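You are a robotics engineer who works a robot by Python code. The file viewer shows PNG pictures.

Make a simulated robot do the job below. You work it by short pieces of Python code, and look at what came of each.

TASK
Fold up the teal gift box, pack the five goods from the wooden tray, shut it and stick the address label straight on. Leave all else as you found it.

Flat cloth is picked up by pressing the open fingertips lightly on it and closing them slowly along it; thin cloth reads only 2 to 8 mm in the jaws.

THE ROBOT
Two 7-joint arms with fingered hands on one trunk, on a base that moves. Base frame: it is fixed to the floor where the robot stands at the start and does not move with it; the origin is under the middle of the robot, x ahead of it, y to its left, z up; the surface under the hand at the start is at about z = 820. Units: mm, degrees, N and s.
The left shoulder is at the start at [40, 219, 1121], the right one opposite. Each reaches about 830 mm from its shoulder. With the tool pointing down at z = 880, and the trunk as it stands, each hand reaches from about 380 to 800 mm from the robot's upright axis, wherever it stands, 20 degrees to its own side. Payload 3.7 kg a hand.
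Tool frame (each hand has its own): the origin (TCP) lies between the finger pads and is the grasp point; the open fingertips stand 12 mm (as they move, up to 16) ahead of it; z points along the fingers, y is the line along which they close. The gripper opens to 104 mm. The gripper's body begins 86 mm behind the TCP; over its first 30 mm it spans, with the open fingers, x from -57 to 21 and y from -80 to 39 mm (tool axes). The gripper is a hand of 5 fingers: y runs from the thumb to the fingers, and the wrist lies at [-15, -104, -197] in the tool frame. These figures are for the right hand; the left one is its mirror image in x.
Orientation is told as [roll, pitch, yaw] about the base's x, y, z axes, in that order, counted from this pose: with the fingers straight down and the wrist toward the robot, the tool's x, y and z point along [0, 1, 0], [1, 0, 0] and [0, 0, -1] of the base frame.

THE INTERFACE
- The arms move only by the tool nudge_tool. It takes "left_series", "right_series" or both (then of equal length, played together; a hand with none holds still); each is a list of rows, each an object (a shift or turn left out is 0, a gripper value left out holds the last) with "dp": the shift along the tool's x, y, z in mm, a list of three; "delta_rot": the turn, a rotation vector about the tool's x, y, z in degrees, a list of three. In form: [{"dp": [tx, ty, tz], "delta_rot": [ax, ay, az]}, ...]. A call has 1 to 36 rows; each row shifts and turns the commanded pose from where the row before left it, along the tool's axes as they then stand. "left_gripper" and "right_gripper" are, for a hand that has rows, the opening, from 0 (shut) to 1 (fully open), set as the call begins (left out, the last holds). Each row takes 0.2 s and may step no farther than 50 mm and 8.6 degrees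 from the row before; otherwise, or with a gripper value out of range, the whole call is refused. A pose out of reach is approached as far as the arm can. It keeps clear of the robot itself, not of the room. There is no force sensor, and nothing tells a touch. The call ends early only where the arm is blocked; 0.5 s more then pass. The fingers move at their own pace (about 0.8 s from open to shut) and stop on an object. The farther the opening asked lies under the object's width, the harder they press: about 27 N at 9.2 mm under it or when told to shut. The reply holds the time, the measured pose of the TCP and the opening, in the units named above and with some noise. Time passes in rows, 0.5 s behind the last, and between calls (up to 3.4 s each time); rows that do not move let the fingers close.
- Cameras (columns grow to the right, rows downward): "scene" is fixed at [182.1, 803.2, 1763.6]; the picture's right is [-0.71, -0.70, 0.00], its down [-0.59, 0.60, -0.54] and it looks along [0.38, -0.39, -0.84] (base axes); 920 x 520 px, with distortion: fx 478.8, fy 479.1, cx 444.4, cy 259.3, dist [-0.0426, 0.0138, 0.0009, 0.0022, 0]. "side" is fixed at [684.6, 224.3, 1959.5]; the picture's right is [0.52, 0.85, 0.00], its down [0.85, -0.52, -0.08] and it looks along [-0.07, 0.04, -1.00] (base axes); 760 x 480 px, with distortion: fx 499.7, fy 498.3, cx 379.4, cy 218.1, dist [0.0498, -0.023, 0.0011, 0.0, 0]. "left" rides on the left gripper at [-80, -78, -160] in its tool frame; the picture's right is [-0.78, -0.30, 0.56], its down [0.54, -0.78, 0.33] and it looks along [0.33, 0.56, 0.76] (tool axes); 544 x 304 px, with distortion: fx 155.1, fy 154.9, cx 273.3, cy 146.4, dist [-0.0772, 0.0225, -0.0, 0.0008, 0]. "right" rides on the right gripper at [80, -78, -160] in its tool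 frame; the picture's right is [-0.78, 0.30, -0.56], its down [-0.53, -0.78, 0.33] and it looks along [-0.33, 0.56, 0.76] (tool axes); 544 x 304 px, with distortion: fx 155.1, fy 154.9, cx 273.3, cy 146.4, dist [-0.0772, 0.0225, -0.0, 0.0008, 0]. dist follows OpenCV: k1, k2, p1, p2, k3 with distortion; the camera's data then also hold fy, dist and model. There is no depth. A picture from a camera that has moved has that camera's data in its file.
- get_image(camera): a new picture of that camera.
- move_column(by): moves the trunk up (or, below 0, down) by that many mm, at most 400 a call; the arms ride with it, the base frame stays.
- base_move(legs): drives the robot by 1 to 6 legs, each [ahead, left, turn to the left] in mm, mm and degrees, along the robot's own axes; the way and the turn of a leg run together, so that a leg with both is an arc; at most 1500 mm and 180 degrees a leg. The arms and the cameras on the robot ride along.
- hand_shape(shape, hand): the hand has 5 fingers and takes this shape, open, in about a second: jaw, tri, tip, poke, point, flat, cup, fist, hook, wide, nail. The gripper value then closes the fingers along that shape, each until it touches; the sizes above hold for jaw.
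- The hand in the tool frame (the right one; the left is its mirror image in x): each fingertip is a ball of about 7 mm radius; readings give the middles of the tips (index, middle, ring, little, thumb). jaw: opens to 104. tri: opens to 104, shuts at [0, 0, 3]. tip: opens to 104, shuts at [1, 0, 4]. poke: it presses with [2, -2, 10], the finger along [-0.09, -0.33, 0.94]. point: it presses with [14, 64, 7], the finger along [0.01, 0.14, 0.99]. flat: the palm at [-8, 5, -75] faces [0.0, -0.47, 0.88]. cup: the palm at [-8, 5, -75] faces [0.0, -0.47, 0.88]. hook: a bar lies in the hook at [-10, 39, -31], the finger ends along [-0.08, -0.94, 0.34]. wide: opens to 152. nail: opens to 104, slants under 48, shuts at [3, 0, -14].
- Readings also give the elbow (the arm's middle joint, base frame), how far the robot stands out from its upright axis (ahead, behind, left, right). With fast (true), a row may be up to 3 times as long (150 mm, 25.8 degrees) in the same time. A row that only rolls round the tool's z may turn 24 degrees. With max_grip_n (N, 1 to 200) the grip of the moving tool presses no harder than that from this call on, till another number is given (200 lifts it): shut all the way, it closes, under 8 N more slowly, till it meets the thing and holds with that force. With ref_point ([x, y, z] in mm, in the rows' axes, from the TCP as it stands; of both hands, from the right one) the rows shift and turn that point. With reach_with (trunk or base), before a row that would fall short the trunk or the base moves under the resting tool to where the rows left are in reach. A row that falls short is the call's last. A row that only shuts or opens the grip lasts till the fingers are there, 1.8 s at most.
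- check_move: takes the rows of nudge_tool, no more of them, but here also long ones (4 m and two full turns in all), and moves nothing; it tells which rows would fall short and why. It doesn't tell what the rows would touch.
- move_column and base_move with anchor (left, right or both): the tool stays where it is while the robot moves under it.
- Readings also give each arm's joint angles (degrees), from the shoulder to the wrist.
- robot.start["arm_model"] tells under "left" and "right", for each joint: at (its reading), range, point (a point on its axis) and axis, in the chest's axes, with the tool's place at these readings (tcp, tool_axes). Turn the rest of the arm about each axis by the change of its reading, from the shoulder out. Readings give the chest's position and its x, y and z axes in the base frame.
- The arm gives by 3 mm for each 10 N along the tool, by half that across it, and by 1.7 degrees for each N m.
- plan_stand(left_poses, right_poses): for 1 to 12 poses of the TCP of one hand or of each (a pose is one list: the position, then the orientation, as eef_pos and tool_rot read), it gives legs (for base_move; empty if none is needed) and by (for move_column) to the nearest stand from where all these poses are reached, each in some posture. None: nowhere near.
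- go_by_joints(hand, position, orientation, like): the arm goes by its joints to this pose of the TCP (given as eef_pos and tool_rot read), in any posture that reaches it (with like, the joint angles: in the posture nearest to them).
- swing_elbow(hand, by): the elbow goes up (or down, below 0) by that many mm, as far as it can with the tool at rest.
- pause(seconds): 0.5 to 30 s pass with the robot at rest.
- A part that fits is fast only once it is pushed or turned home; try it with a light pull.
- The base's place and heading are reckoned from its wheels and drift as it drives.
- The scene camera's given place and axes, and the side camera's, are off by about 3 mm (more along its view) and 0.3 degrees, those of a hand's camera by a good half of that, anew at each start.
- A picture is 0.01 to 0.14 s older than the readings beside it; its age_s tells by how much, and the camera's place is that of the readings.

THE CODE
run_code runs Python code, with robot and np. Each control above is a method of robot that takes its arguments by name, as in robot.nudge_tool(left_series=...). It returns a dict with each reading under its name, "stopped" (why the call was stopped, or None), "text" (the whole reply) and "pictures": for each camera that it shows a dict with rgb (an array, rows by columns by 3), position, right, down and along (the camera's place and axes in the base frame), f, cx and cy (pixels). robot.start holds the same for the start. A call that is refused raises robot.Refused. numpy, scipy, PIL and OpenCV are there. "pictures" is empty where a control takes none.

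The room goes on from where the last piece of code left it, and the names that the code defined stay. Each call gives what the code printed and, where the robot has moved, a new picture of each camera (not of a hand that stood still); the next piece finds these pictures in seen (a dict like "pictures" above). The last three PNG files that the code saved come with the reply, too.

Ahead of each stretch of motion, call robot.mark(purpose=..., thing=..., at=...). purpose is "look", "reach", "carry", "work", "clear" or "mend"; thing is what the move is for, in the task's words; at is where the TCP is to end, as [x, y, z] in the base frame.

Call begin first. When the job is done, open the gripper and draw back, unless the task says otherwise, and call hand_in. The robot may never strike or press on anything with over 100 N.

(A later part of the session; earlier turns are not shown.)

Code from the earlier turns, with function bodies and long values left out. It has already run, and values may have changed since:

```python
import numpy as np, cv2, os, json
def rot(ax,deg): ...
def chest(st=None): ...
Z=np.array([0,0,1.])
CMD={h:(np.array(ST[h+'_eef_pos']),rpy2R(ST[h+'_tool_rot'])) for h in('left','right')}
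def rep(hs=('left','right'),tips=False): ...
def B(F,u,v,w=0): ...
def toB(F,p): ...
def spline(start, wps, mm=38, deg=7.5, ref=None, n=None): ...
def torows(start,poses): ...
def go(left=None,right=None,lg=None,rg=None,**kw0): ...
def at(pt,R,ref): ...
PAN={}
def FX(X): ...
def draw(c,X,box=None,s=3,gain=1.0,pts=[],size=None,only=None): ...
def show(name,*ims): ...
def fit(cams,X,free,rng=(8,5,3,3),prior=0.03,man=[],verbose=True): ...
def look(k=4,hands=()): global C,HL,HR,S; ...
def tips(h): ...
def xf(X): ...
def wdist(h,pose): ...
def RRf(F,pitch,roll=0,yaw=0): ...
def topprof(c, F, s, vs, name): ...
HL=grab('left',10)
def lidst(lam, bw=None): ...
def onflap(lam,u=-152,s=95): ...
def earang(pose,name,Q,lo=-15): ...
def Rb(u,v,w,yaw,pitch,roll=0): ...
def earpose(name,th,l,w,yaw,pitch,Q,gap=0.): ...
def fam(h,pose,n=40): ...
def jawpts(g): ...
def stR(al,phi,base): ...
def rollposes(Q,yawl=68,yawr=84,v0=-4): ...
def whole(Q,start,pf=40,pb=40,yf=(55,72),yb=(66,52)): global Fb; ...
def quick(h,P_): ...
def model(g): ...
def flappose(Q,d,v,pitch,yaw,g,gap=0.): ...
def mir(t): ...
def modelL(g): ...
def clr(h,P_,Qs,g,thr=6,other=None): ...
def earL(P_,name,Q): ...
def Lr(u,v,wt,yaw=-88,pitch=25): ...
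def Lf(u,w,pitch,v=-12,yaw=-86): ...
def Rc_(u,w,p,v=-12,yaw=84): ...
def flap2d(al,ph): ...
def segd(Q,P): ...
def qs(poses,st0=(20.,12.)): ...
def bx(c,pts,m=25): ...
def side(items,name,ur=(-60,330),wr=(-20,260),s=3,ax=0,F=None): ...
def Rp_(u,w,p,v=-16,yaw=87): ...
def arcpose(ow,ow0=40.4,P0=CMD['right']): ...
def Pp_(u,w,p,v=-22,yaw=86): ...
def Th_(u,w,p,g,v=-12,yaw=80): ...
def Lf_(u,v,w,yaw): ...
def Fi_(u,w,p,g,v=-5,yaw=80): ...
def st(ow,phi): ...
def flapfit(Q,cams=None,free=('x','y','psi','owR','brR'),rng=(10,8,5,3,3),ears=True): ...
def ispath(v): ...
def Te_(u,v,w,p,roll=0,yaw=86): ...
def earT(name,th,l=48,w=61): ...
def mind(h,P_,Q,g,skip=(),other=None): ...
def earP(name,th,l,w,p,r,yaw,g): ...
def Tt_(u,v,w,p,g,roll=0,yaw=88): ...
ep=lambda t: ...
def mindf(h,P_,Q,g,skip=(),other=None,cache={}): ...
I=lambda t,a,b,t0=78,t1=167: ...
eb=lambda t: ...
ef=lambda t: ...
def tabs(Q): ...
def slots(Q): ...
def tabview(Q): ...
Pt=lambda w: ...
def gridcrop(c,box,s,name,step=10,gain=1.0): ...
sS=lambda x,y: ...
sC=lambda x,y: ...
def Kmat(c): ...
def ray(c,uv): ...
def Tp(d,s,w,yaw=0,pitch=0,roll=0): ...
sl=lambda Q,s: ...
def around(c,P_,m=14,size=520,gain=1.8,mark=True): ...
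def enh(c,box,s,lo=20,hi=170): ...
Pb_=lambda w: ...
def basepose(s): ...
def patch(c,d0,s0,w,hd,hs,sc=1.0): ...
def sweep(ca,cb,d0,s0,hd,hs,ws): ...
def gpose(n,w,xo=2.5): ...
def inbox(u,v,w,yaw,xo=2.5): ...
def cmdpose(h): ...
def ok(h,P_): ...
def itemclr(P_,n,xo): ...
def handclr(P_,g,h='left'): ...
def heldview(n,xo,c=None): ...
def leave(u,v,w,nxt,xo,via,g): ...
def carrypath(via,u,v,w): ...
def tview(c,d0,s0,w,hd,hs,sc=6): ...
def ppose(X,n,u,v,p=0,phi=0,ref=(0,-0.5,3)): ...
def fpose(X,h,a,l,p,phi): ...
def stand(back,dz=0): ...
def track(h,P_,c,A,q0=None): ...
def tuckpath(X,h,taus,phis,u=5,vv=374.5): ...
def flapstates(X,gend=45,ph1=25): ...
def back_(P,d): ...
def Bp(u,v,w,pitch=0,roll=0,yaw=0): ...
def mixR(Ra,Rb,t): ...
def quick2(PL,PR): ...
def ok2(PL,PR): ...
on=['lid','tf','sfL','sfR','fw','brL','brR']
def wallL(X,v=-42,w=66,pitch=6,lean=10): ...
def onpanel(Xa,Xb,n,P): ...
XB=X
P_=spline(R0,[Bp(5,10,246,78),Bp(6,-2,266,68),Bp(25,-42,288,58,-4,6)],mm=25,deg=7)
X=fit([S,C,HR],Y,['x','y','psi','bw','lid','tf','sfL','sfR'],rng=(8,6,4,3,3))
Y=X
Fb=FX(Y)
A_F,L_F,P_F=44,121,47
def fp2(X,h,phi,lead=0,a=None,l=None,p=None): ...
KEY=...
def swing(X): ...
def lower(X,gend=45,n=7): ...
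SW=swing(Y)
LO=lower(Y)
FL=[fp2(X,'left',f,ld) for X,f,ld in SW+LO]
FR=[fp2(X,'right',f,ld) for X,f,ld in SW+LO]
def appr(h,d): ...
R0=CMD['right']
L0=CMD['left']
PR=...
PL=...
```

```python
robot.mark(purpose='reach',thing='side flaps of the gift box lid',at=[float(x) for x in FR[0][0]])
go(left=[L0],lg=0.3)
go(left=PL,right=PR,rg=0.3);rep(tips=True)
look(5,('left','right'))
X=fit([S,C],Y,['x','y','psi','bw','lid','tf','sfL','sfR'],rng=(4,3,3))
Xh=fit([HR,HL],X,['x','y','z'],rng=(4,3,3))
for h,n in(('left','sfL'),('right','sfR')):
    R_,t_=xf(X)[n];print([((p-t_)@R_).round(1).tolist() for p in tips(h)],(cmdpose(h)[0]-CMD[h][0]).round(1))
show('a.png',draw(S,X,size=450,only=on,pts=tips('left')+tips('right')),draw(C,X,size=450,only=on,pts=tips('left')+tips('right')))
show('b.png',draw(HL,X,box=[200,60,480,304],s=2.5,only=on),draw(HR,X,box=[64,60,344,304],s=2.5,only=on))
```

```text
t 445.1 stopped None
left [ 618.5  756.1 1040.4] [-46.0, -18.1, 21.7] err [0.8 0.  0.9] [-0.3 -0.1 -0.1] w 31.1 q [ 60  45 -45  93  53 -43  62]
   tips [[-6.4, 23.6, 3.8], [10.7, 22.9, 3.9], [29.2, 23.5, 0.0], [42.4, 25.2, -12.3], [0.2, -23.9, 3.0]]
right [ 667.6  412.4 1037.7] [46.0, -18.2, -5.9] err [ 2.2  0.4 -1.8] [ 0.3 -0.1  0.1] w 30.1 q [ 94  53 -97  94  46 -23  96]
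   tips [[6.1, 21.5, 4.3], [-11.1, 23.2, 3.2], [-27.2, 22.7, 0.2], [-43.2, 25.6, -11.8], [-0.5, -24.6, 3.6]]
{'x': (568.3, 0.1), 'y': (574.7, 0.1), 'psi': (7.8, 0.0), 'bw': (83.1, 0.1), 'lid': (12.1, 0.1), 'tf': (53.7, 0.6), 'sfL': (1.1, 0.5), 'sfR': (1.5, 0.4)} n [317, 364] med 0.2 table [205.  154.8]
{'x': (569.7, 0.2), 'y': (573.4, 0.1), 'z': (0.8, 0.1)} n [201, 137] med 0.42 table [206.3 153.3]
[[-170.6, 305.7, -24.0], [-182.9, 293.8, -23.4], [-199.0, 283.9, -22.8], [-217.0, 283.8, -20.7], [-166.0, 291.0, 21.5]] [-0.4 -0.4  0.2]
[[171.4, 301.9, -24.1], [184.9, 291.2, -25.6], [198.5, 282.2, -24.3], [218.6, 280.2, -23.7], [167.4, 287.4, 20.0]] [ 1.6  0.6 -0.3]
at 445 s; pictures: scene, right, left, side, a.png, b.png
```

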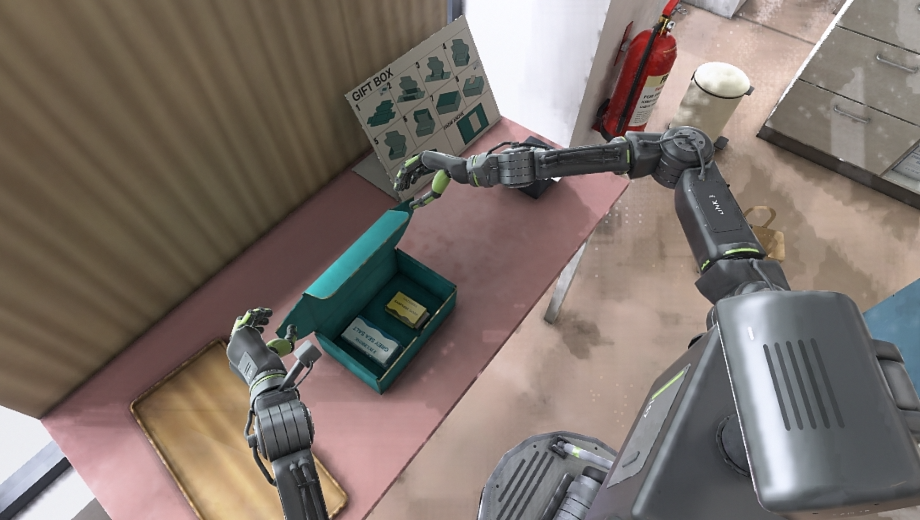

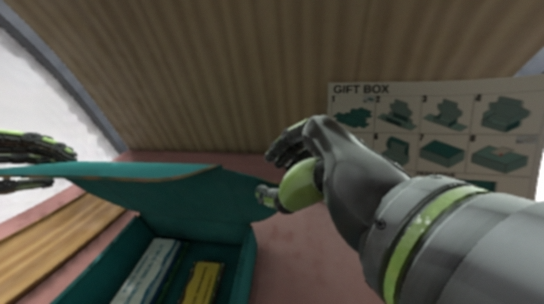

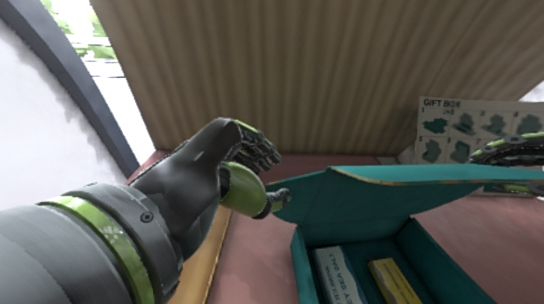

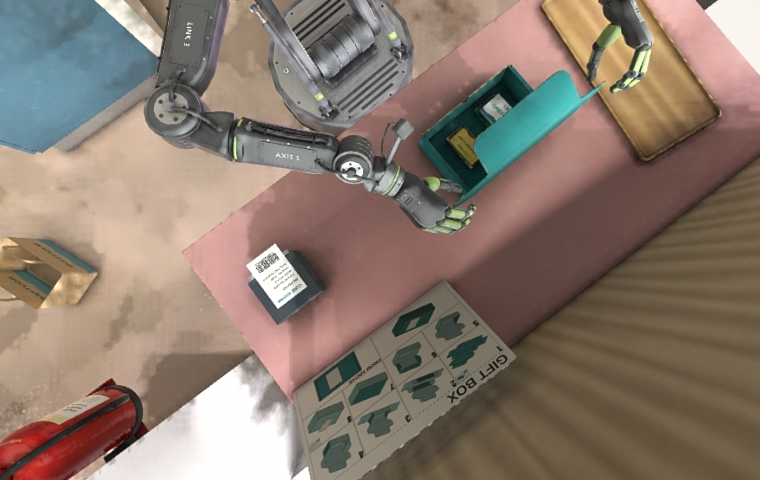

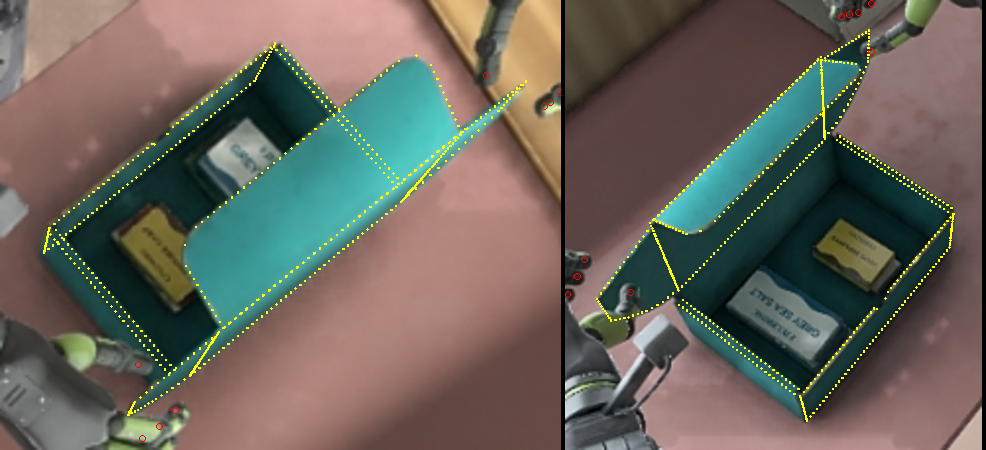

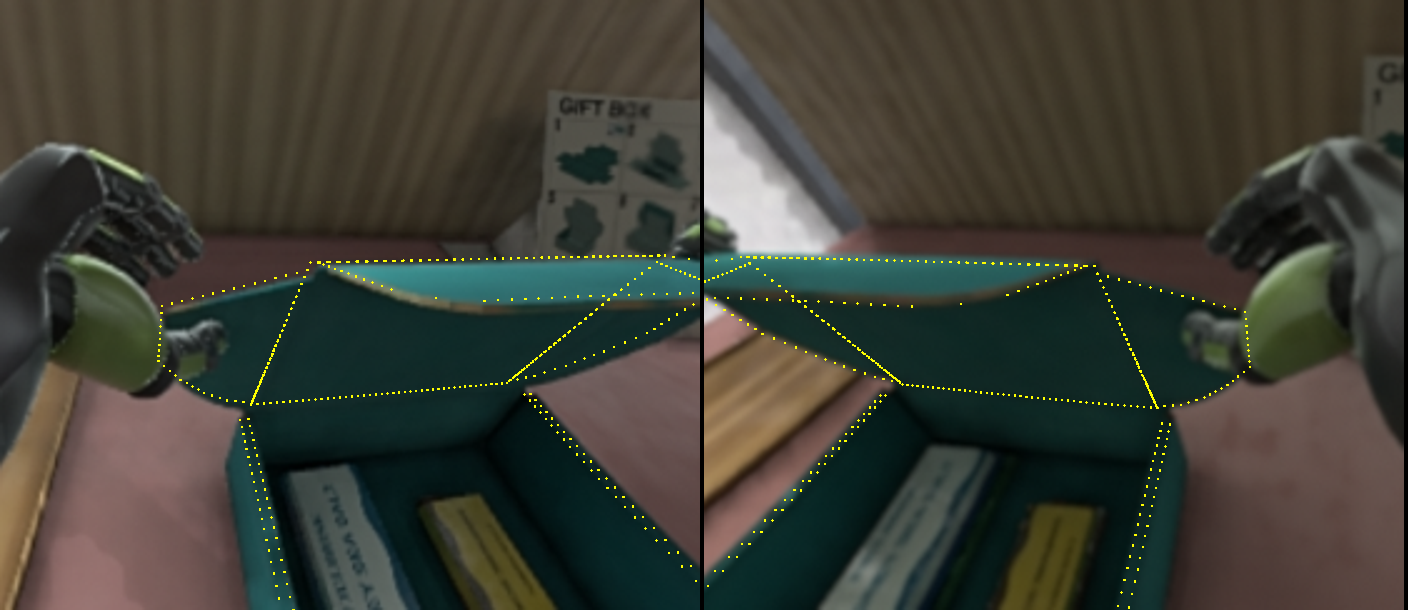

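```python
Y=X;Y['y']=574.2;Fb=FX(Y)
CMD['right']=(CMD['right'][0]+np.array([1.6,0.5,-1.0]),CMD['right'][1])
KEY=np.array([[1,-18,0],[3,-21,2],[6,-24,4],[9.5,-26,6.5],[13,-28,9],[22,-26,9],[33,-20,7],[45,-12,4],[57,-4,1],[68,4,0],[78,12,0],[87,19,0],[95,25,0]])
SW=swing(Y);LO=lower(Y)
FL=[fp2(X,'left',f,ld) for X,f,ld in SW+LO];FR=[fp2(X,'right',f,ld) for X,f,ld in SW+LO]
print([np.round(np.linalg.norm(r['delta_rot']),1) for r in torows(FR[0],FR[1:])]);ok2(FL,FR)
go(left=[FL[0]],right=[FR[0]],lg=0.2,rg=0.2)
go(left=[FL[0]],right=[FR[0]],lg=0,rg=0,max_grip_n=27);rep(tips=True)
robot.mark(purpose='work',thing='side flaps of the gift box lid',at=[float(x) for x in FR[12][0]])
go(left=FL[1:8],right=FR[1:8]);rep(tips=True)
look(4,('left','right'))
def flapfit2(X0,cams=None,free=['x','y','psi','bw','lid','tf','sfL','sfR'],rng=(8,5,3,3)):
    X=fit(cams or [S,C],X0,free,rng=rng)
    for h,n in(('left','sfL'),('right','sfR')):
        R_,t_=xf(X)[n];print([((p-t_)@R_*[1 if h=='right' else -1,1,1]-[114,160,0]).round(1).tolist() for p in tips(h)])
    show('a.png',draw(S,X,size=480,only=on),draw(C,X,size=480,only=on,gain=1.3))
    show('b.png',draw(HL,X,box=[200,60,480,304],s=2.5,only=on,gain=1.4),draw(HR,X,box=[64,60,344,304],s=2.5,only=on,gain=1.4))
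    return X
X=flapfit2(SW[7][0])
```

```text
[np.float64(6.4), np.float64(7.4), np.float64(7.5), np.float64(7.5), np.float64(7.8), np.float64(6.6), np.float64(6.8), np.float64(6.8), np.float64(7.4), np.float64(7.4), np.float64(6.6), np.float64(5.9), np.float64(5.7), np.float64(5.7), np.float64(5.7), np.float64(5.7), np.float64(5.7), np.float64(5.7), np.float64(5.7)]
t 447.2 stopped None
left [ 620.2  742.2 1026. ] [-45.9, -17.9, 21.8] err [-1.  -0.8  1. ] [-0.2  0.1  0.1] w 0.0 q [ 58  43 -46  93  50 -42  64]
   tips [[-5.6, 3.9, 4.7], [10.1, 4.4, 3.7], [27.9, 2.7, 1.4], [43.3, 2.2, -12.6], [-0.5, -7.9, 3.2]]
right [ 663.6  427.8 1023.3] [45.9, -18.2, -5.5] err [-1.2  1.9 -1.7] [ 0.2 -0.1  0.6] w 0.8 q [ 90  52 -94  94  41 -24 100]
   tips [[5.2, 6.9, 3.0], [-11.1, 6.1, 3.3], [-28.0, 4.5, 0.0], [-42.9, 4.8, -12.7], [0.1, -6.1, 2.2]]
t 449.2 stopped None
left [ 591.3  723.1 1023.1] [-48.3, -11.6, 65.9] err [-0.6 -2.1  0.9] [-0.  -0.2 -0. ] w 0.0 q [ 49  20 -38 107  -7 -92 102]
   tips [[-5.6, 4.1, 4.0], [12.0, 4.6, 4.1], [28.7, 6.7, 1.1], [43.3, 2.2, -12.6], [0.0, -7.5, 2.0]]
right [ 630.7  435.  1022.7] [48.5, -11.8, -50.0] err [-1.2 -0.2  0.5] [ 0.  -0.5  0.3] w 0.2 q [ 76  35 -76 108  14 -92 134]
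   tips [[4.6, 5.2, 3.8], [-11.4, 5.8, 4.6], [-26.8, 7.4, 0.9], [-43.4, 3.1, -12.5], [0.1, -6.1, 2.2]]
{'x': (569.2, 0.1), 'y': (574.4, 0.1), 'psi': (7.6, 0.0), 'bw': (83.7, 0.1), 'lid': (11.0, 0.2), 'tf': (52.0, 0.5), 'sfL': (46.6, 1.1), 'sfR': (47.7, 0.6)} n [275, 238] med 0.13 table [205.8 154.4]
[[40.8, 125.6, -2.9], [53.6, 113.5, -2.9], [68.1, 104.4, -3.7], [86.9, 103.3, 4.4], [44.0, 121.3, 9.0]]
[[42.1, 124.8, -6.6], [53.2, 113.2, -7.4], [67.1, 105.4, -8.0], [87.4, 102.7, -0.8], [44.6, 121.0, 4.8]]
at 449 s; pictures: scene, right, left, side, a.png, b.png
```

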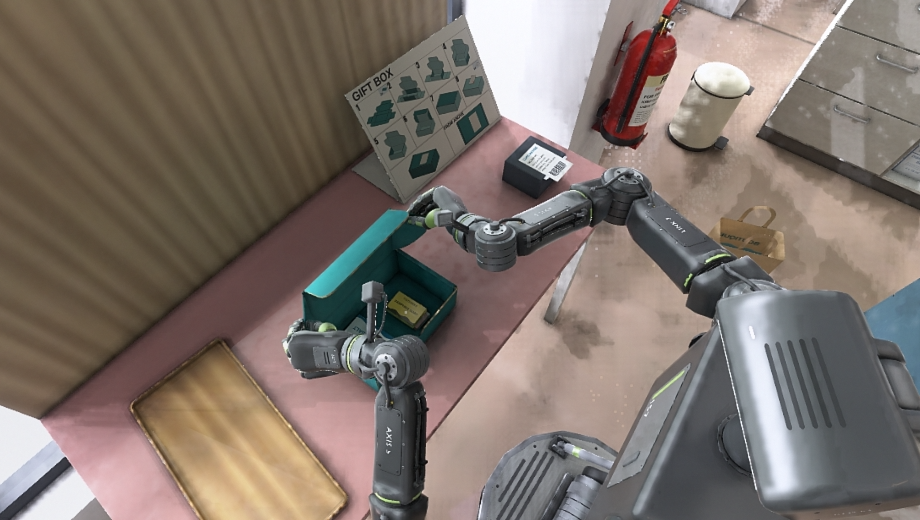

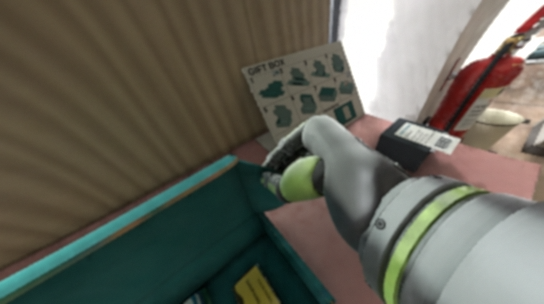

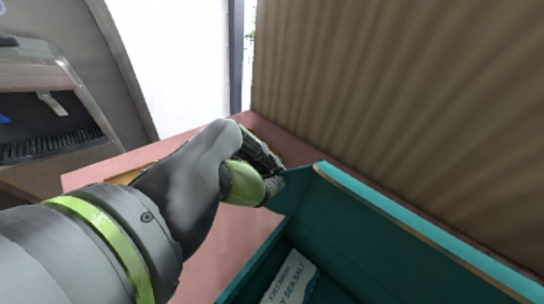

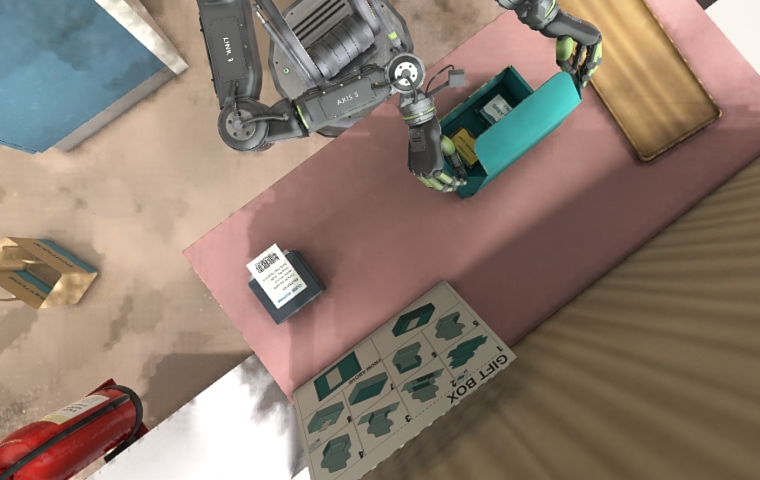

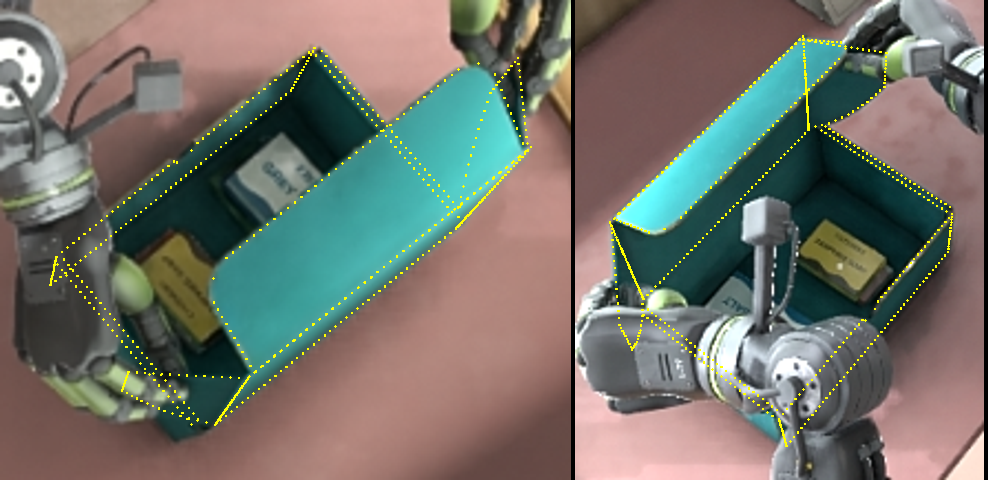

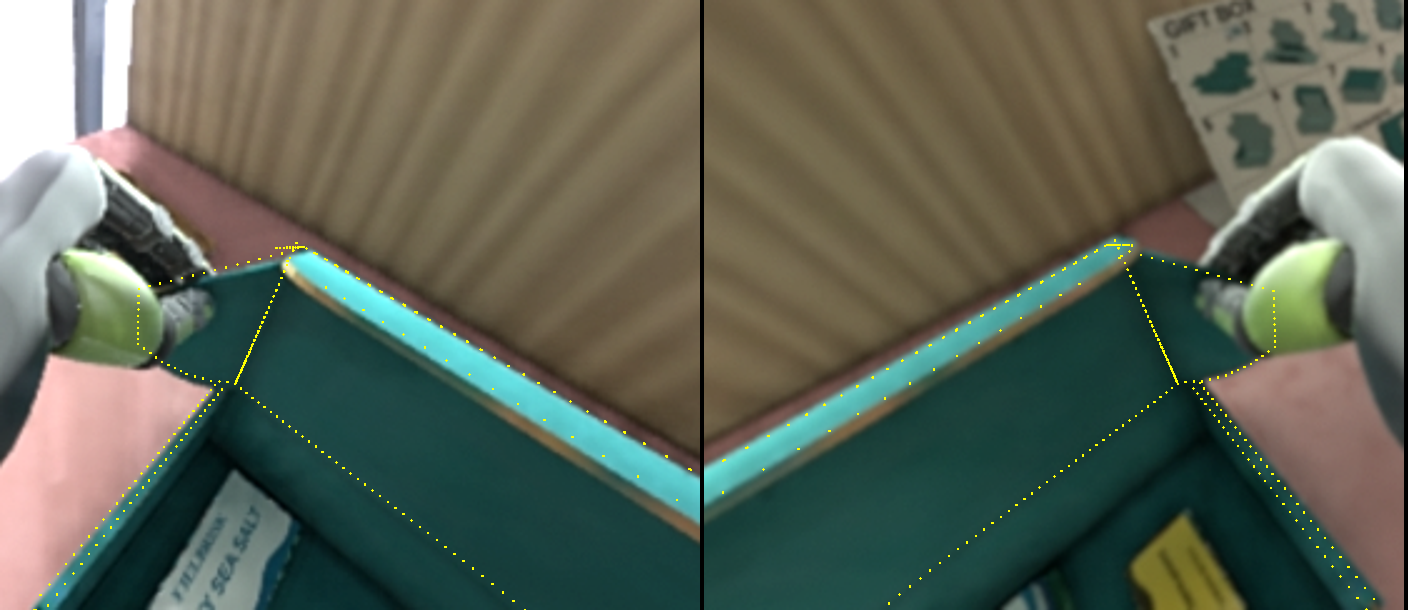

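```python
Y={**Y,'x':569.0}
SW=swing(Y);LO=lower(Y)
for i,dl in((10,1),(11,3),(12,6)):SW[i][0]['lid']+=dl
SW2=SW[8:]+[({**SW[-1][0],'lid':Y['lid']+11},25,0)]
FL=[fp2(X,'left',f,ld) for X,f,ld in SW2];FR=[fp2(X,'right',f,ld) for X,f,ld in SW2]
print([np.round(np.linalg.norm(r['delta_rot']),1) for r in torows(CMD['right'],FR)]);ok2(FL,FR)
go(left=FL,right=FR,max_grip_n=20);rep(tips=True)
look(4,('left','right'))
X=flapfit2(SW2[-1][0],[S,C,HR]);print('gamma',180-X['bw']-X['lid'])
```

```text
[np.float64(6.8), np.float64(7.4), np.float64(7.2), np.float64(6.7), np.float64(6.6), np.float64(5.0)]
t 450.8 stopped None
left [ 563.6  687.8 1008.4] [-61.9, 13.6, 81.6] err [0.3 1.6 0.8] [0.2 0.2 0.8] w 0.0 q [  41    9  -34  111  -16 -101  127]
   tips [[-1.7, 3.5, 4.2], [10.0, 5.8, 3.9], [28.8, 3.8, -0.9], [43.3, 2.2, -12.6], [1.5, -9.2, 2.3]]
right [ 595.   461.4 1008.6] [61.7, 13.5, -65.7] err [ 1.2 -3.4  1. ] [-0.4  0.2 -0.6] w 0.5 q [  67   28  -68  111   13 -104  162]
   tips [[4.6, 5.2, 3.8], [-10.8, 6.9, 2.3], [-27.7, 4.2, -0.8], [-43.4, 3.1, -12.5], [-0.5, -7.0, 3.5]]
{'x': (571.6, 0.2), 'y': (574.9, 0.1), 'psi': (7.1, 0.1), 'bw': (85.0, 0.1), 'lid': (21.0, 0.2), 'tf': (55.0, 0.9), 'sfL': (78.5, 3.8), 'sfR': (95.3, 0.8)} n [256, 266, 84] med 0.44 table [208.2 154.6]
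[[41.5, 120.7, 7.5], [49.9, 112.2, 7.8], [66.4, 103.2, 12.8], [84.9, 101.5, 15.1], [45.0, 123.6, 19.9]]
[[36.3, 121.8, -8.6], [48.0, 111.8, -10.9], [63.0, 103.2, -10.0], [82.0, 100.6, -14.1], [43.8, 122.2, 2.3]]
gamma 73.99006838022177
at 451 s; pictures: scene, right, left, side, a.png, b.png
```

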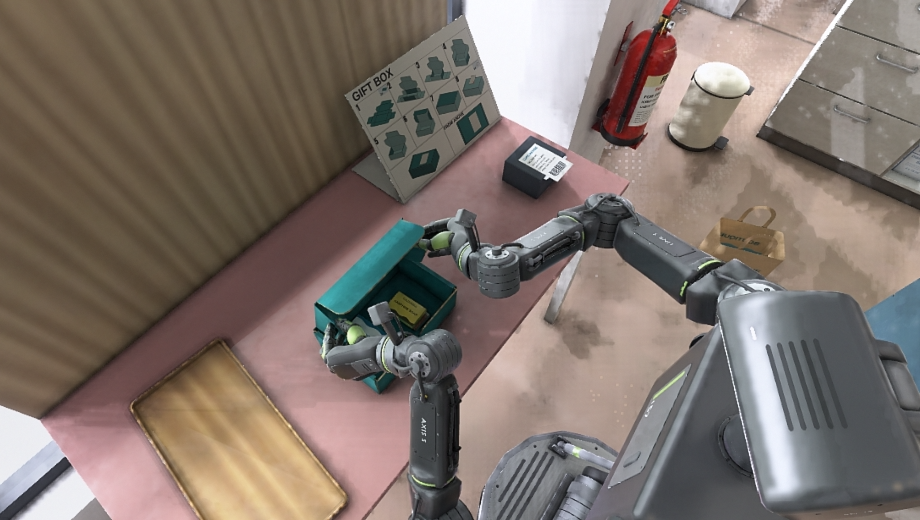

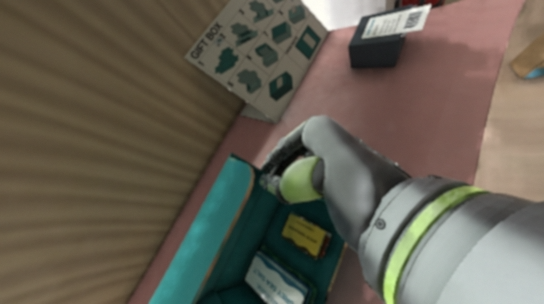

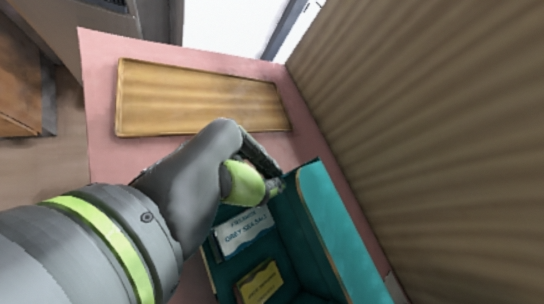

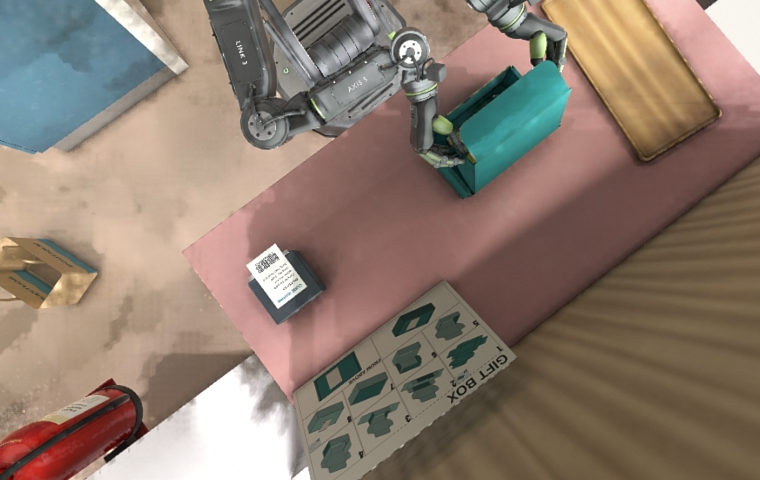

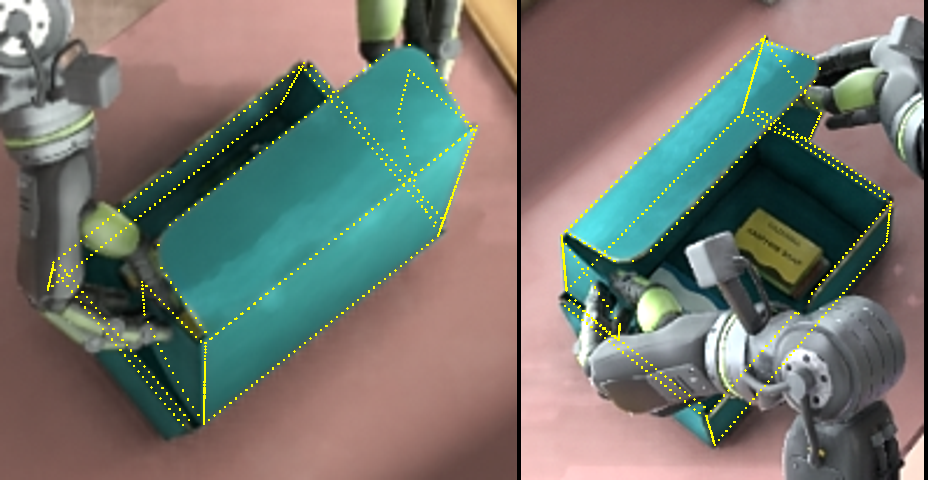

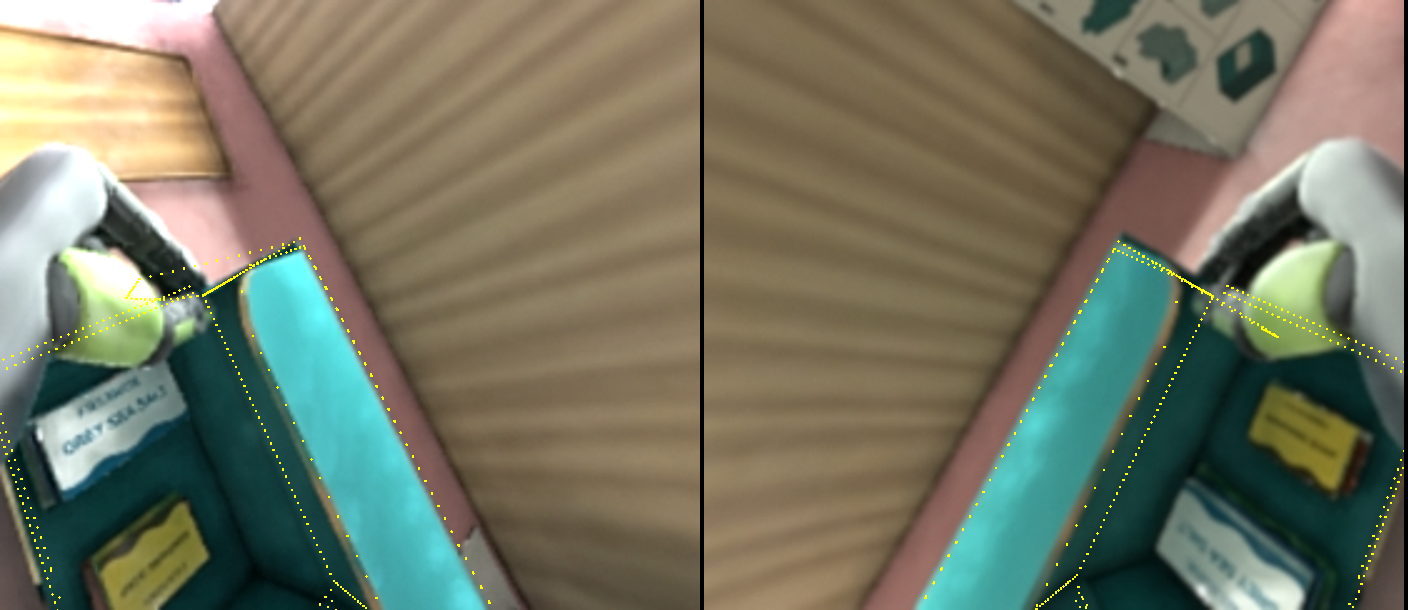

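```python
Xs=fit([S,C],{**X,'sfL':95,'sfR':92},['x','y','psi','bw','lid','tf'],rng=(4,3,3))
def flapang(X):
    R_,t_=xf(X)['lid'];o=[]
    for h,sg in(('left',-1),('right',1)):
        tp=tips(h);q=(((tp[0]+tp[1])/2+tp[4])/2-t_)@R_;o.append((round(np.degrees(np.arctan2(q[2],sg*q[0]-114)),1),round(np.hypot(q[2],sg*q[0]-114),1),round(q[1]-160,1)))
    return o
print(flapang(Xs))
X0=SW2[-1][0]
LO=[{**X0,'lid':180-X0['bw']-g} for g in np.linspace(180-X0['bw']-X0['lid'],48,6)[1:]]
FL=[fp2(X_,'left',25,0) for X_ in LO];FR=[fp2(X_,'right',25,0) for X_ in LO];FR=[(p-Fb[1]*2.5,R) for p,R in FR]
print(['%d %s'%mindf('right',r,X_,0.0,skip=[('','sfR')],other=(l,0.0)) for l,r,X_ in zip(FL,FR,LO)]);ok2(FL,FR)
robot.mark(purpose='work',thing='lid of the gift box',at=[float(x) for x in FR[-1][0]])
go(left=FL,right=FR);rep(tips=True)
look(5,('left','right'))
X=fit([S,C],{**LO[-1],'sfL':94,'sfR':94},['x','y','psi','bw','lid','tf'],rng=(6,4,3,3));print(flapang(X),'gamma',180-X['bw']-X['lid'])
show('a.png',draw(S,X,size=600,only=[],gain=1.3),draw(C,X,size=600,only=[],gain=1.5))
show('b.png',draw(HL,X,box=[200,60,480,304],s=2.5,only=on,gain=1.4),draw(HR,X,box=[64,60,344,304],s=2.5,only=on,gain=1.4))
print([toB(FX(X),p).round(1).tolist() for p in tips('right')])
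```

```text
{'x': (570.2, 0.1), 'y': (575.1, 0.1), 'psi': (7.1, 0.1), 'bw': (83.9, 0.1), 'lid': (22.5, 0.2), 'tf': (52.3, 0.8)} n [258, 268] med 0.16 table [206.9 155. ]
[(np.float64(95.8), np.float64(46.8), np.float64(120.6)), (np.float64(89.8), np.float64(42.3), np.float64(120.0))]
['20 thenar-tf', '20 thenar-tf', '20 thenar-tf', '20 little-brR', '8 little-brR']
t 452.4 stopped None
left [525.5 683.4 960.3] [-86.5, 5.2, 77.7] err [-0.2  2.4 -2.8] [0.1 0.3 1.1] w 0.0 q [ 21  18 -44 115 -45 -75 153]
   tips [[-7.0, 5.3, 5.1], [10.3, 5.4, 4.3], [27.1, 5.8, -1.2], [43.3, 2.2, -12.6], [0.5, -7.8, 2.5]]
right [555.5 459.  964.4] [86.9, 5.0, -61.9] err [-0.3 -3.1  1.3] [-0.1 -0.2 -1. ] w 0.4 q [ 40  28 -66 115 -36 -91 169]
   tips [[4.6, 5.2, 3.8], [-10.8, 6.9, 2.3], [-27.7, 4.2, -0.8], [-43.4, 3.1, -12.5], [-0.5, -7.0, 3.5]]
{'x': (571.9, 0.1), 'y': (577.1, 0.1), 'psi': (7.1, 0.1), 'bw': (83.9, 0.1), 'lid': (48.6, 0.2), 'tf': (54.9, 0.6)} n [252, 274] med 0.17 table [208.8 156.8]
[(np.float64(96.2), np.float64(48.0), np.float64(120.5)), (np.float64(90.8), np.float64(44.1), np.float64(121.7))] gamma 47.48188085384818
[[118.9, -25.1, 148.3], [120.1, -27.1, 132.9], [117.6, -32.4, 116.5], [119.9, -44.9, 101.6], [107.3, -30.1, 144.3]]
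at 452 s; pictures: scene, right, left, side, a.png, b.png
```

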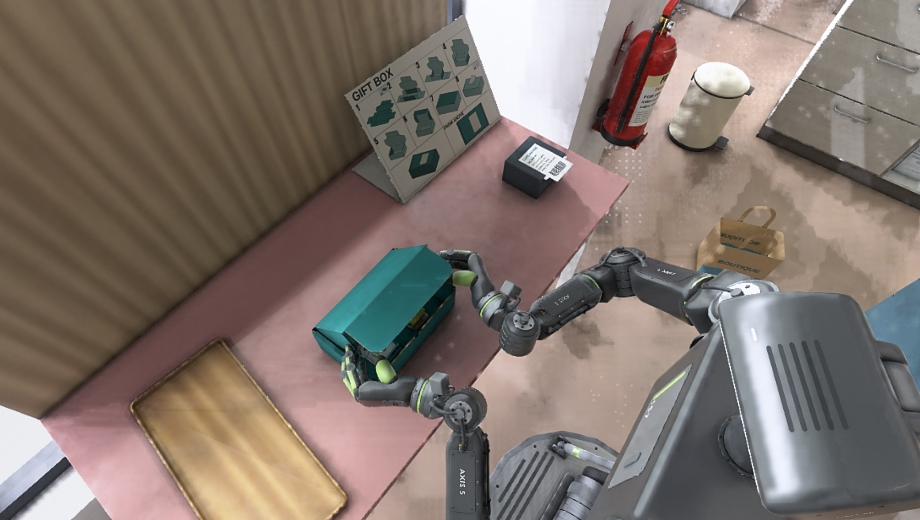

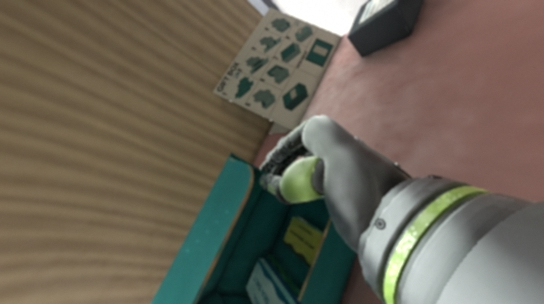

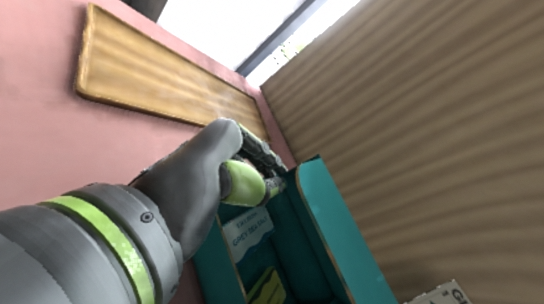

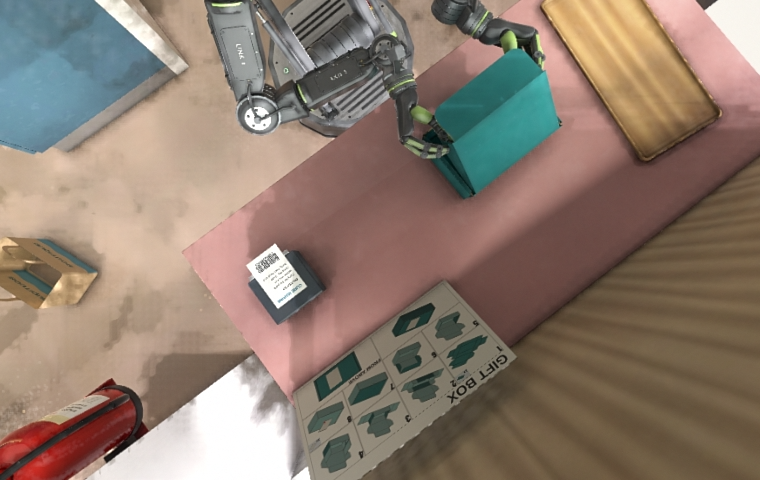

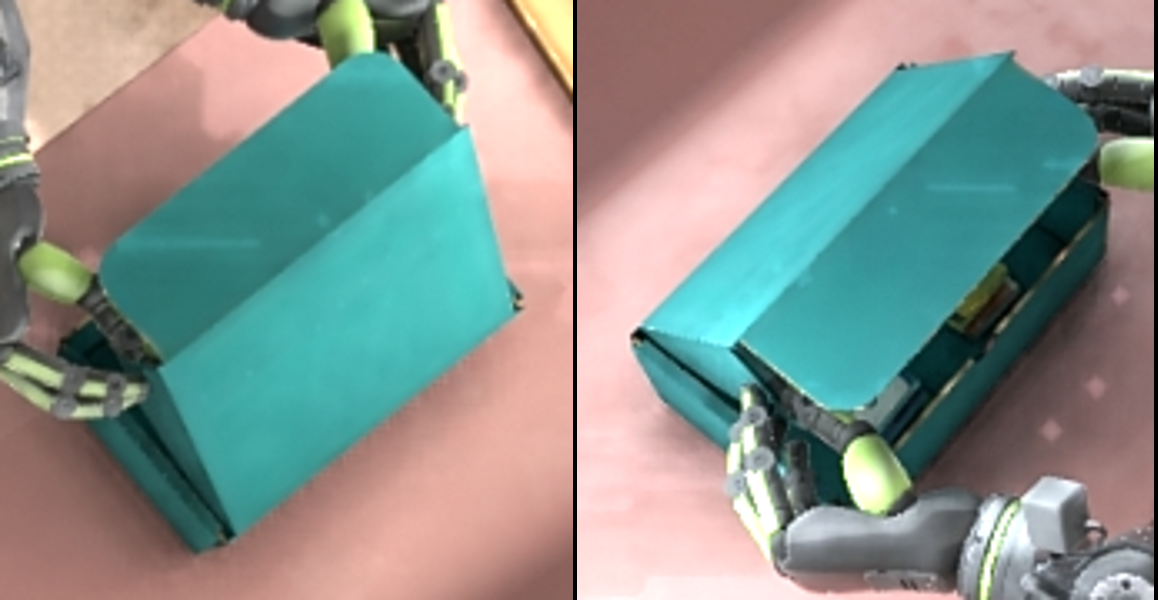

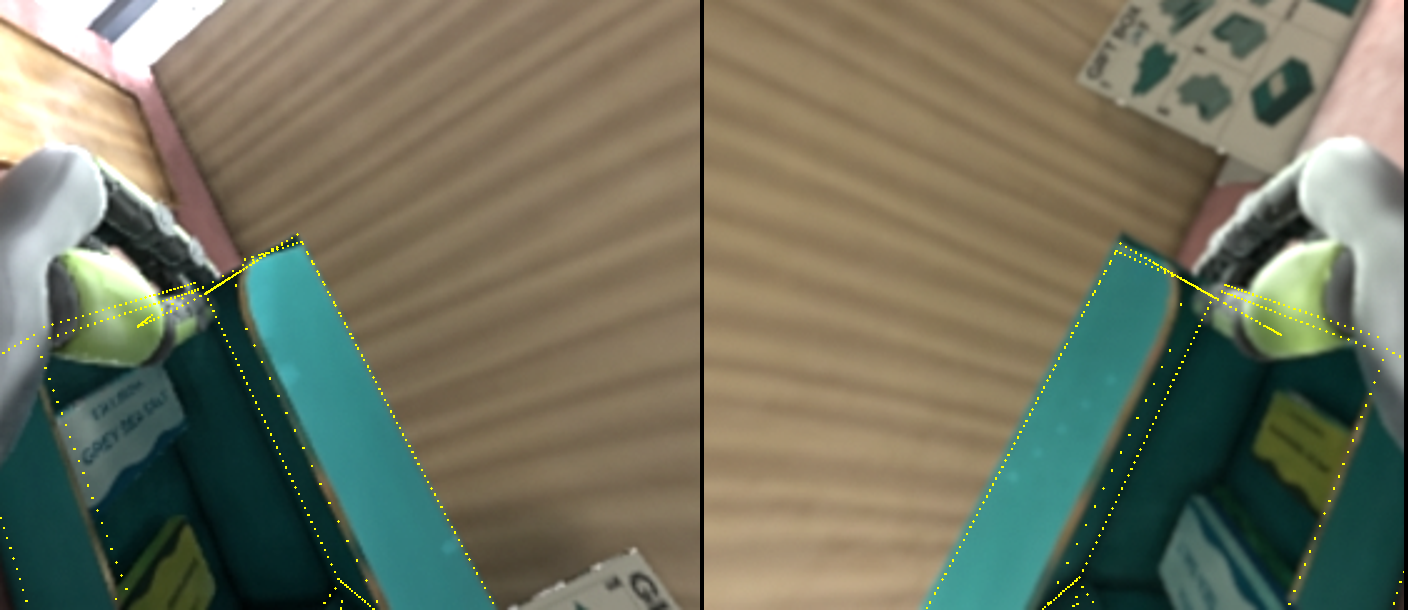

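```python
Y={**X,'sfL':88,'sfR':88,'tf':54};Fb=FX(Y)
def gam(X):return 180-X['bw']-X['lid']
def SG(g,t,X=None):X=X or Y;return {**X,'lid':180-X['bw']-g,'tf':t}
TIPS={'right':np.array([[6,7,4],[-11,7,4],[-27,8,0],[0,-8,3.]])};TIPS['left']=TIPS['right']*[-1,1,1]
def touch(X,n,h,R,u,vv,pre=0,tp=None):
    # pose with orientation R whose nearest fingertip touches the outer face of panel n; the TCP lies over (u,vv)
    tp=TIPS[h] if tp is None else tp
    Rp,t=xf(X)[n];p=Rp@np.array([u,vv,0])+t;e=(tp@R.T)@Rp[:,2];return (p-Rp[:,2]*(e.max()+8-pre),R)
def rollpath(Xs,Rs,n,h,P0,sub=12,tp=None):
    tp=TIPS[h] if tp is None else tp
    out=[];p,R=P0
    for i in range(1,len(Xs)):
        for k in range(sub):
            Xa,Xb=[{q:Xs[i-1].get(q,0)+(Xs[i][q]-Xs[i-1].get(q,0))*(k+j)/sub for q in Xs[i]} for j in(0,1)]
            Ra,ta=xf(Xa)[n];Rb_,tb=xf(Xb)[n];W=p+tp@R.T;c=W[((W-ta)@Ra[:,2]).argmax()]+7*Ra[:,2]
            R1=mixR(Rs[i-1],Rs[i],(k+1)/sub);p=tb+Rb_@Ra.T@(c-ta)-R1@R.T@(c-p);R=R1
            p=p-Rb_[:,2]*(((p+tp@R.T-tb)@Rb_[:,2]).max()+8)
        out.append((p,R))
    return out
GT=[(gam(Y),54),(46,66),(43.5,78),(40.5,89),(37,98),(34,104),(32.5,107),(28,106),(23,104)]
XS=[SG(g,t) for g,t in GT]
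c,A=chest()
for yawL,pitL,lean,u0 in[(-65,10,5,-20),(-65,20,5,-20),(-55,10,0,-25),(-75,15,10,-15),(-65,15,10,-25)]:
    RLd=rot(Fb[1],lean)@RRf(Fb,pitL,0,yawL);L0=touch(Y,'lid','left',RLd,u0,160+68);LP=[L0]+rollpath(XS,[RLd]*len(XS),'lid','left',L0,3)
    for p0,p1,yr,uR in[(55,65,0,5),(65,70,0,5),(60,70,12,10)]:
        Rs=[RRf(Fb,p,0,yr) for p in np.linspace(p0,p1,len(XS))];R0=touch(Y,'tf','right',Rs[0],uR,314.5+50);RP=[R0]+rollpath(XS,Rs,'tf','right',R0,3)
        a=[mindf('left',l,X_,0.0,skip=[('index','lid'),('middle','lid'),('thumb','lid'),('ring','lid')],other=(r,0.0)) for l,r,X_ in zip(LP,RP,XS)]
        b=[mindf('right',r,X_,0.0,skip=[('index','tf'),('middle','tf'),('thumb','tf'),('ring','tf')]) for r,X_ in zip(RP,XS)]
        print(yawL,pitL,lean,u0,'|',p0,p1,yr,uR,'L %d %s'%min(a),'R %d %s'%min(b),round(wdist('left',L0)),round(wdist('right',RP[-1])),((RP[-1][0]-xf(XS[-1])['tf'][1])@xf(XS[-1])['tf'][0]).round())
```

```text
-65 10 5 -20 | 55 65 0 5 L 9 thenar-lid R 12 thumb-fw 544 392 [  5. 350. -14.]
-65 10 5 -20 | 65 70 0 5 L 9 thenar-lid R 11 thenar-tf 544 404 [  5. 349. -13.]
-65 10 5 -20 | 60 70 12 10 L 9 thenar-lid R 11 thumb-fw 544 383 [ 10. 349. -15.]
-65 20 5 -20 | 55 65 0 5 L 5 thenar-lid R 12 thumb-fw 534 392 [  5. 350. -14.]
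-65 20 5 -20 | 65 70 0 5 L 5 thenar-lid R 11 thenar-tf 534 404 [  5. 349. -13.]
-65 20 5 -20 | 60 70 12 10 L 5 thenar-lid R 11 thumb-fw 534 383 [ 10. 349. -15.]
-55 10 0 -25 | 55 65 0 5 L 10 thenar-lid R 12 thumb-fw 538 392 [  5. 350. -14.]
-55 10 0 -25 | 65 70 0 5 L 10 thenar-lid R 11 thenar-tf 538 404 [  5. 349. -13.]
-55 10 0 -25 | 60 70 12 10 L 10 thenar-lid R 11 thumb-fw 538 383 [ 10. 349. -15.]
-75 15 10 -15 | 55 65 0 5 L 7 thenar-lid R 12 thumb-fw 549 392 [  5. 350. -14.]
-75 15 10 -15 | 65 70 0 5 L 7 thenar-lid R 11 thenar-tf 549 404 [  5. 349. -13.]
-75 15 10 -15 | 60 70 12 10 L 7 thenar-lid R 11 thumb-fw 549 383 [ 10. 349. -15.]
-65 15 10 -25 | 55 65 0 5 L 4 thenar-lid R 12 thumb-fw 524 392 [  5. 350. -14.]
-65 15 10 -25 | 65 70 0 5 L 4 thenar-lid R 11 thenar-tf 524 404 [  5. 349. -13.]
-65 15 10 -25 | 60 70 12 10 L 4 thenar-lid R 11 thumb-fw 524 383 [ 10. 349. -15.]
at 452 s; pictures: none, as the robot has not moved
```

```python
RLd=RRf(Fb,8,0,-58);uL,lL=-15,68
Ld=touch(Y,'lid','left',RLd,uL,160+lL);LP=[Ld]+rollpath(XS,[RLd]*len(XS),'lid','left',Ld,3)
Rs=[RRf(Fb,p,0,8) for p in np.linspace(54,62,len(XS))];Rd=touch(Y,'tf','right',Rs[0],0,314.5+57);RP=[Rd]+rollpath(XS,Rs,'tf','right',Rd,4)
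print([round(mindf('left',l,X_,0.0,skip=[('',n) for n in PAN],other=(r,0.0))[0]) for l,r,X_ in zip(LP,RP,XS)],round(wdist('left',Ld)))
print(['%d %s'%mindf('right',r,X_,0.0,skip=[('index','tf'),('middle','tf'),('thumb','tf'),('ring','tf')]) for r,X_ in zip(RP,XS)])
L0=CMD['left'];zf=fpose(Y,'left',A_F,L_F,P_F,0)[1][:,2];n_l=-xf(Y)['lid'][0][:,2];print(toB(Fb,L0[0]),toB(Fb,Ld[0]),zf@Fb[2],zf[2])
Lo=(L0[0]-Fb[1]*6,L0[1])
P1=[(Lo[0]-zf*20-Fb[1]*2,L0[1]),(Lo[0]-zf*42-Fb[1]*8,L0[1])]
P2=spline(P1[-1],[(B(Fb,-152,-72,158),mixR(L0[1],RLd,.12)),(B(Fb,-165,-20,195),mixR(L0[1],RLd,.5)),(B(Fb,-105,48,190),mixR(L0[1],RLd,.88)),(Ld[0]+n_l*22+Z*6-Fb[1]*12,RLd)],mm=40,deg=8.2)
print(len(P2),['%d %s'%mindf('left',p,Y,0.22,other=(CMD['right'],0)) for p in [Lo]+P1+P2]);print(['%d'%mindf('left',p,Y,0.0)[0] for p in P2])
print(quick('left',[Lo]+P1+P2+LP))
```

```text
[25, 34, 44, 53, 60, 66, 69, 76, 82] 549
['20 thenar-tf', '21 littletip-tf', '19 littletip-tf', '16 littletip-tf', '15 littletip-tf', '14 littletip-tf', '14 littletip-tf', '13 littletip-tf', '9 thumb-fw']
[-108.8588542   -32.98595629  143.12497017] [-15.          50.79999521 141.91422398] 0.9966358789299549 -0.07842460207419055
18 ['6 ringtip-sfL', '8 middletip-sfL', '19 middletip-sfL', '29 thumbtip-sfL', '33 thumb-tf', '34 thumb-tf', '34 thumb-tf', '35 thumb-tf', '37 thumbtip-tf', '39 thumbtip-tf', '40 thumbtip-sfL', '39 thumbtip-sfL', '38 thumbtip-sfL', '35 thumbtip-sfL', '30 thumbtip-sfL', '24 thumbtip-lid', '19 thumbtip-lid', '18 thumbtip-lid', '23 thumb-lid', '23 thumbtip-lid', '20 thumbtip-lid']
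['27', '35', '39', '40', '41', '42', '42', '39', '37', '35', '31', '28', '24', '21', '24', '30', '29', '26']
every row is in reach
at 452 s; pictures: scene, side
```

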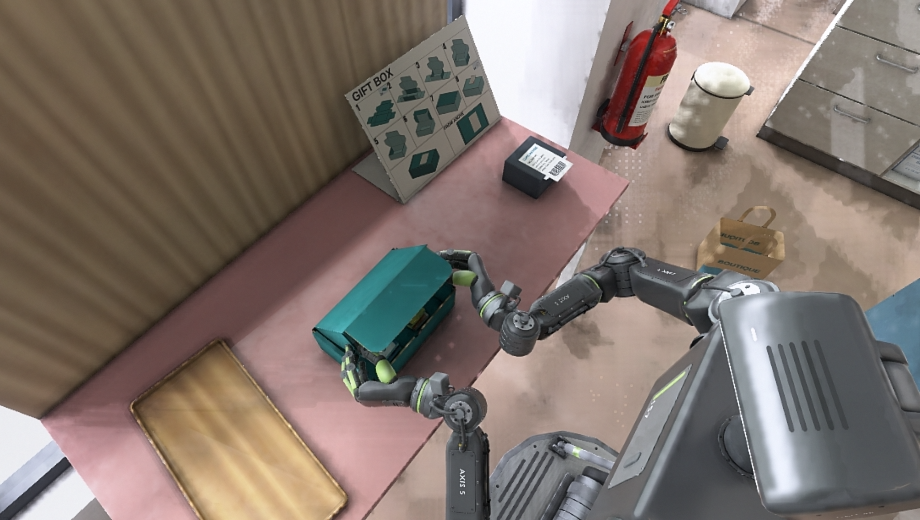

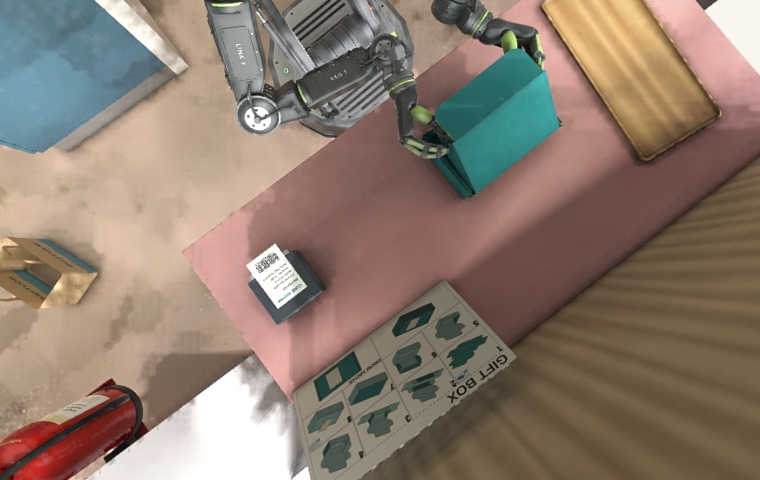

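```python
Ro=(CMD['right'][0]+Fb[1]*3.5,CMD['right'][1])
robot.mark(purpose='clear',thing='left side flap of the gift box lid',at=[float(x) for x in P1[-1][0]])
go(left=[Lo],right=[Ro],lg=0.22);rep(tips=True)
look(6,('left','right'))
X=fit([S,C],Y,['x','y','psi','bw','lid','tf'],rng=(4,3,3));print(flapang(X),gam(X))
show('a.png',draw(C,X,box=[300,300,400,400],s=7,only=[],gain=1.6),draw(C,X,box=[300,300,400,400],s=7,only=['sfL','brL'],gain=1.6))
show('b.png',draw(HL,X,box=[180,120,340,304],s=4,only=[],gain=1.8),draw(HL,X,box=[180,120,340,304],s=4,only=['sfL','brL'],gain=1.8))
```

```text
t 453.1 stopped None
left [525.  686.2 961.9] [-86.8, 5.3, 76.9] err [ 0.1 -0.8 -1.2] [-0.1  0.   0.3] w 4.7 q [ 21  19 -43 116 -44 -74 154]
   tips [[-7.9, 11.9, 6.2], [10.4, 11.6, 4.1], [28.1, 8.9, -0.1], [42.9, 7.6, -12.4], [-0.4, -12.7, 2.7]]
right [557.5 456.  962.8] [86.8, 5.1, -61.8] err [ 1.2 -2.7 -0.3] [-0.1 -0.1 -0.9] w 0.0 q [ 38  28 -65 115 -37 -90 169]
   tips [[7.7, 4.7, 3.1], [-11.7, 6.4, 4.2], [-26.7, 5.3, -0.3], [-43.4, 3.1, -12.5], [-0.5, -7.0, 3.5]]
{'x': (568.0, 0.1), 'y': (579.9, 0.1), 'psi': (9.2, 0.1), 'bw': (84.2, 0.1), 'lid': (48.7, 0.2), 'tf': (56.4, 0.6)} n [255, 234] med 0.19 table [205.2 160. ]
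[(np.float64(96.1), np.float64(39.4), np.float64(116.8)), (np.float64(83.7), np.float64(43.1), np.float64(120.3))] 47.036552725494815
at 453 s; pictures: scene, left, side, a.png, b.png
```

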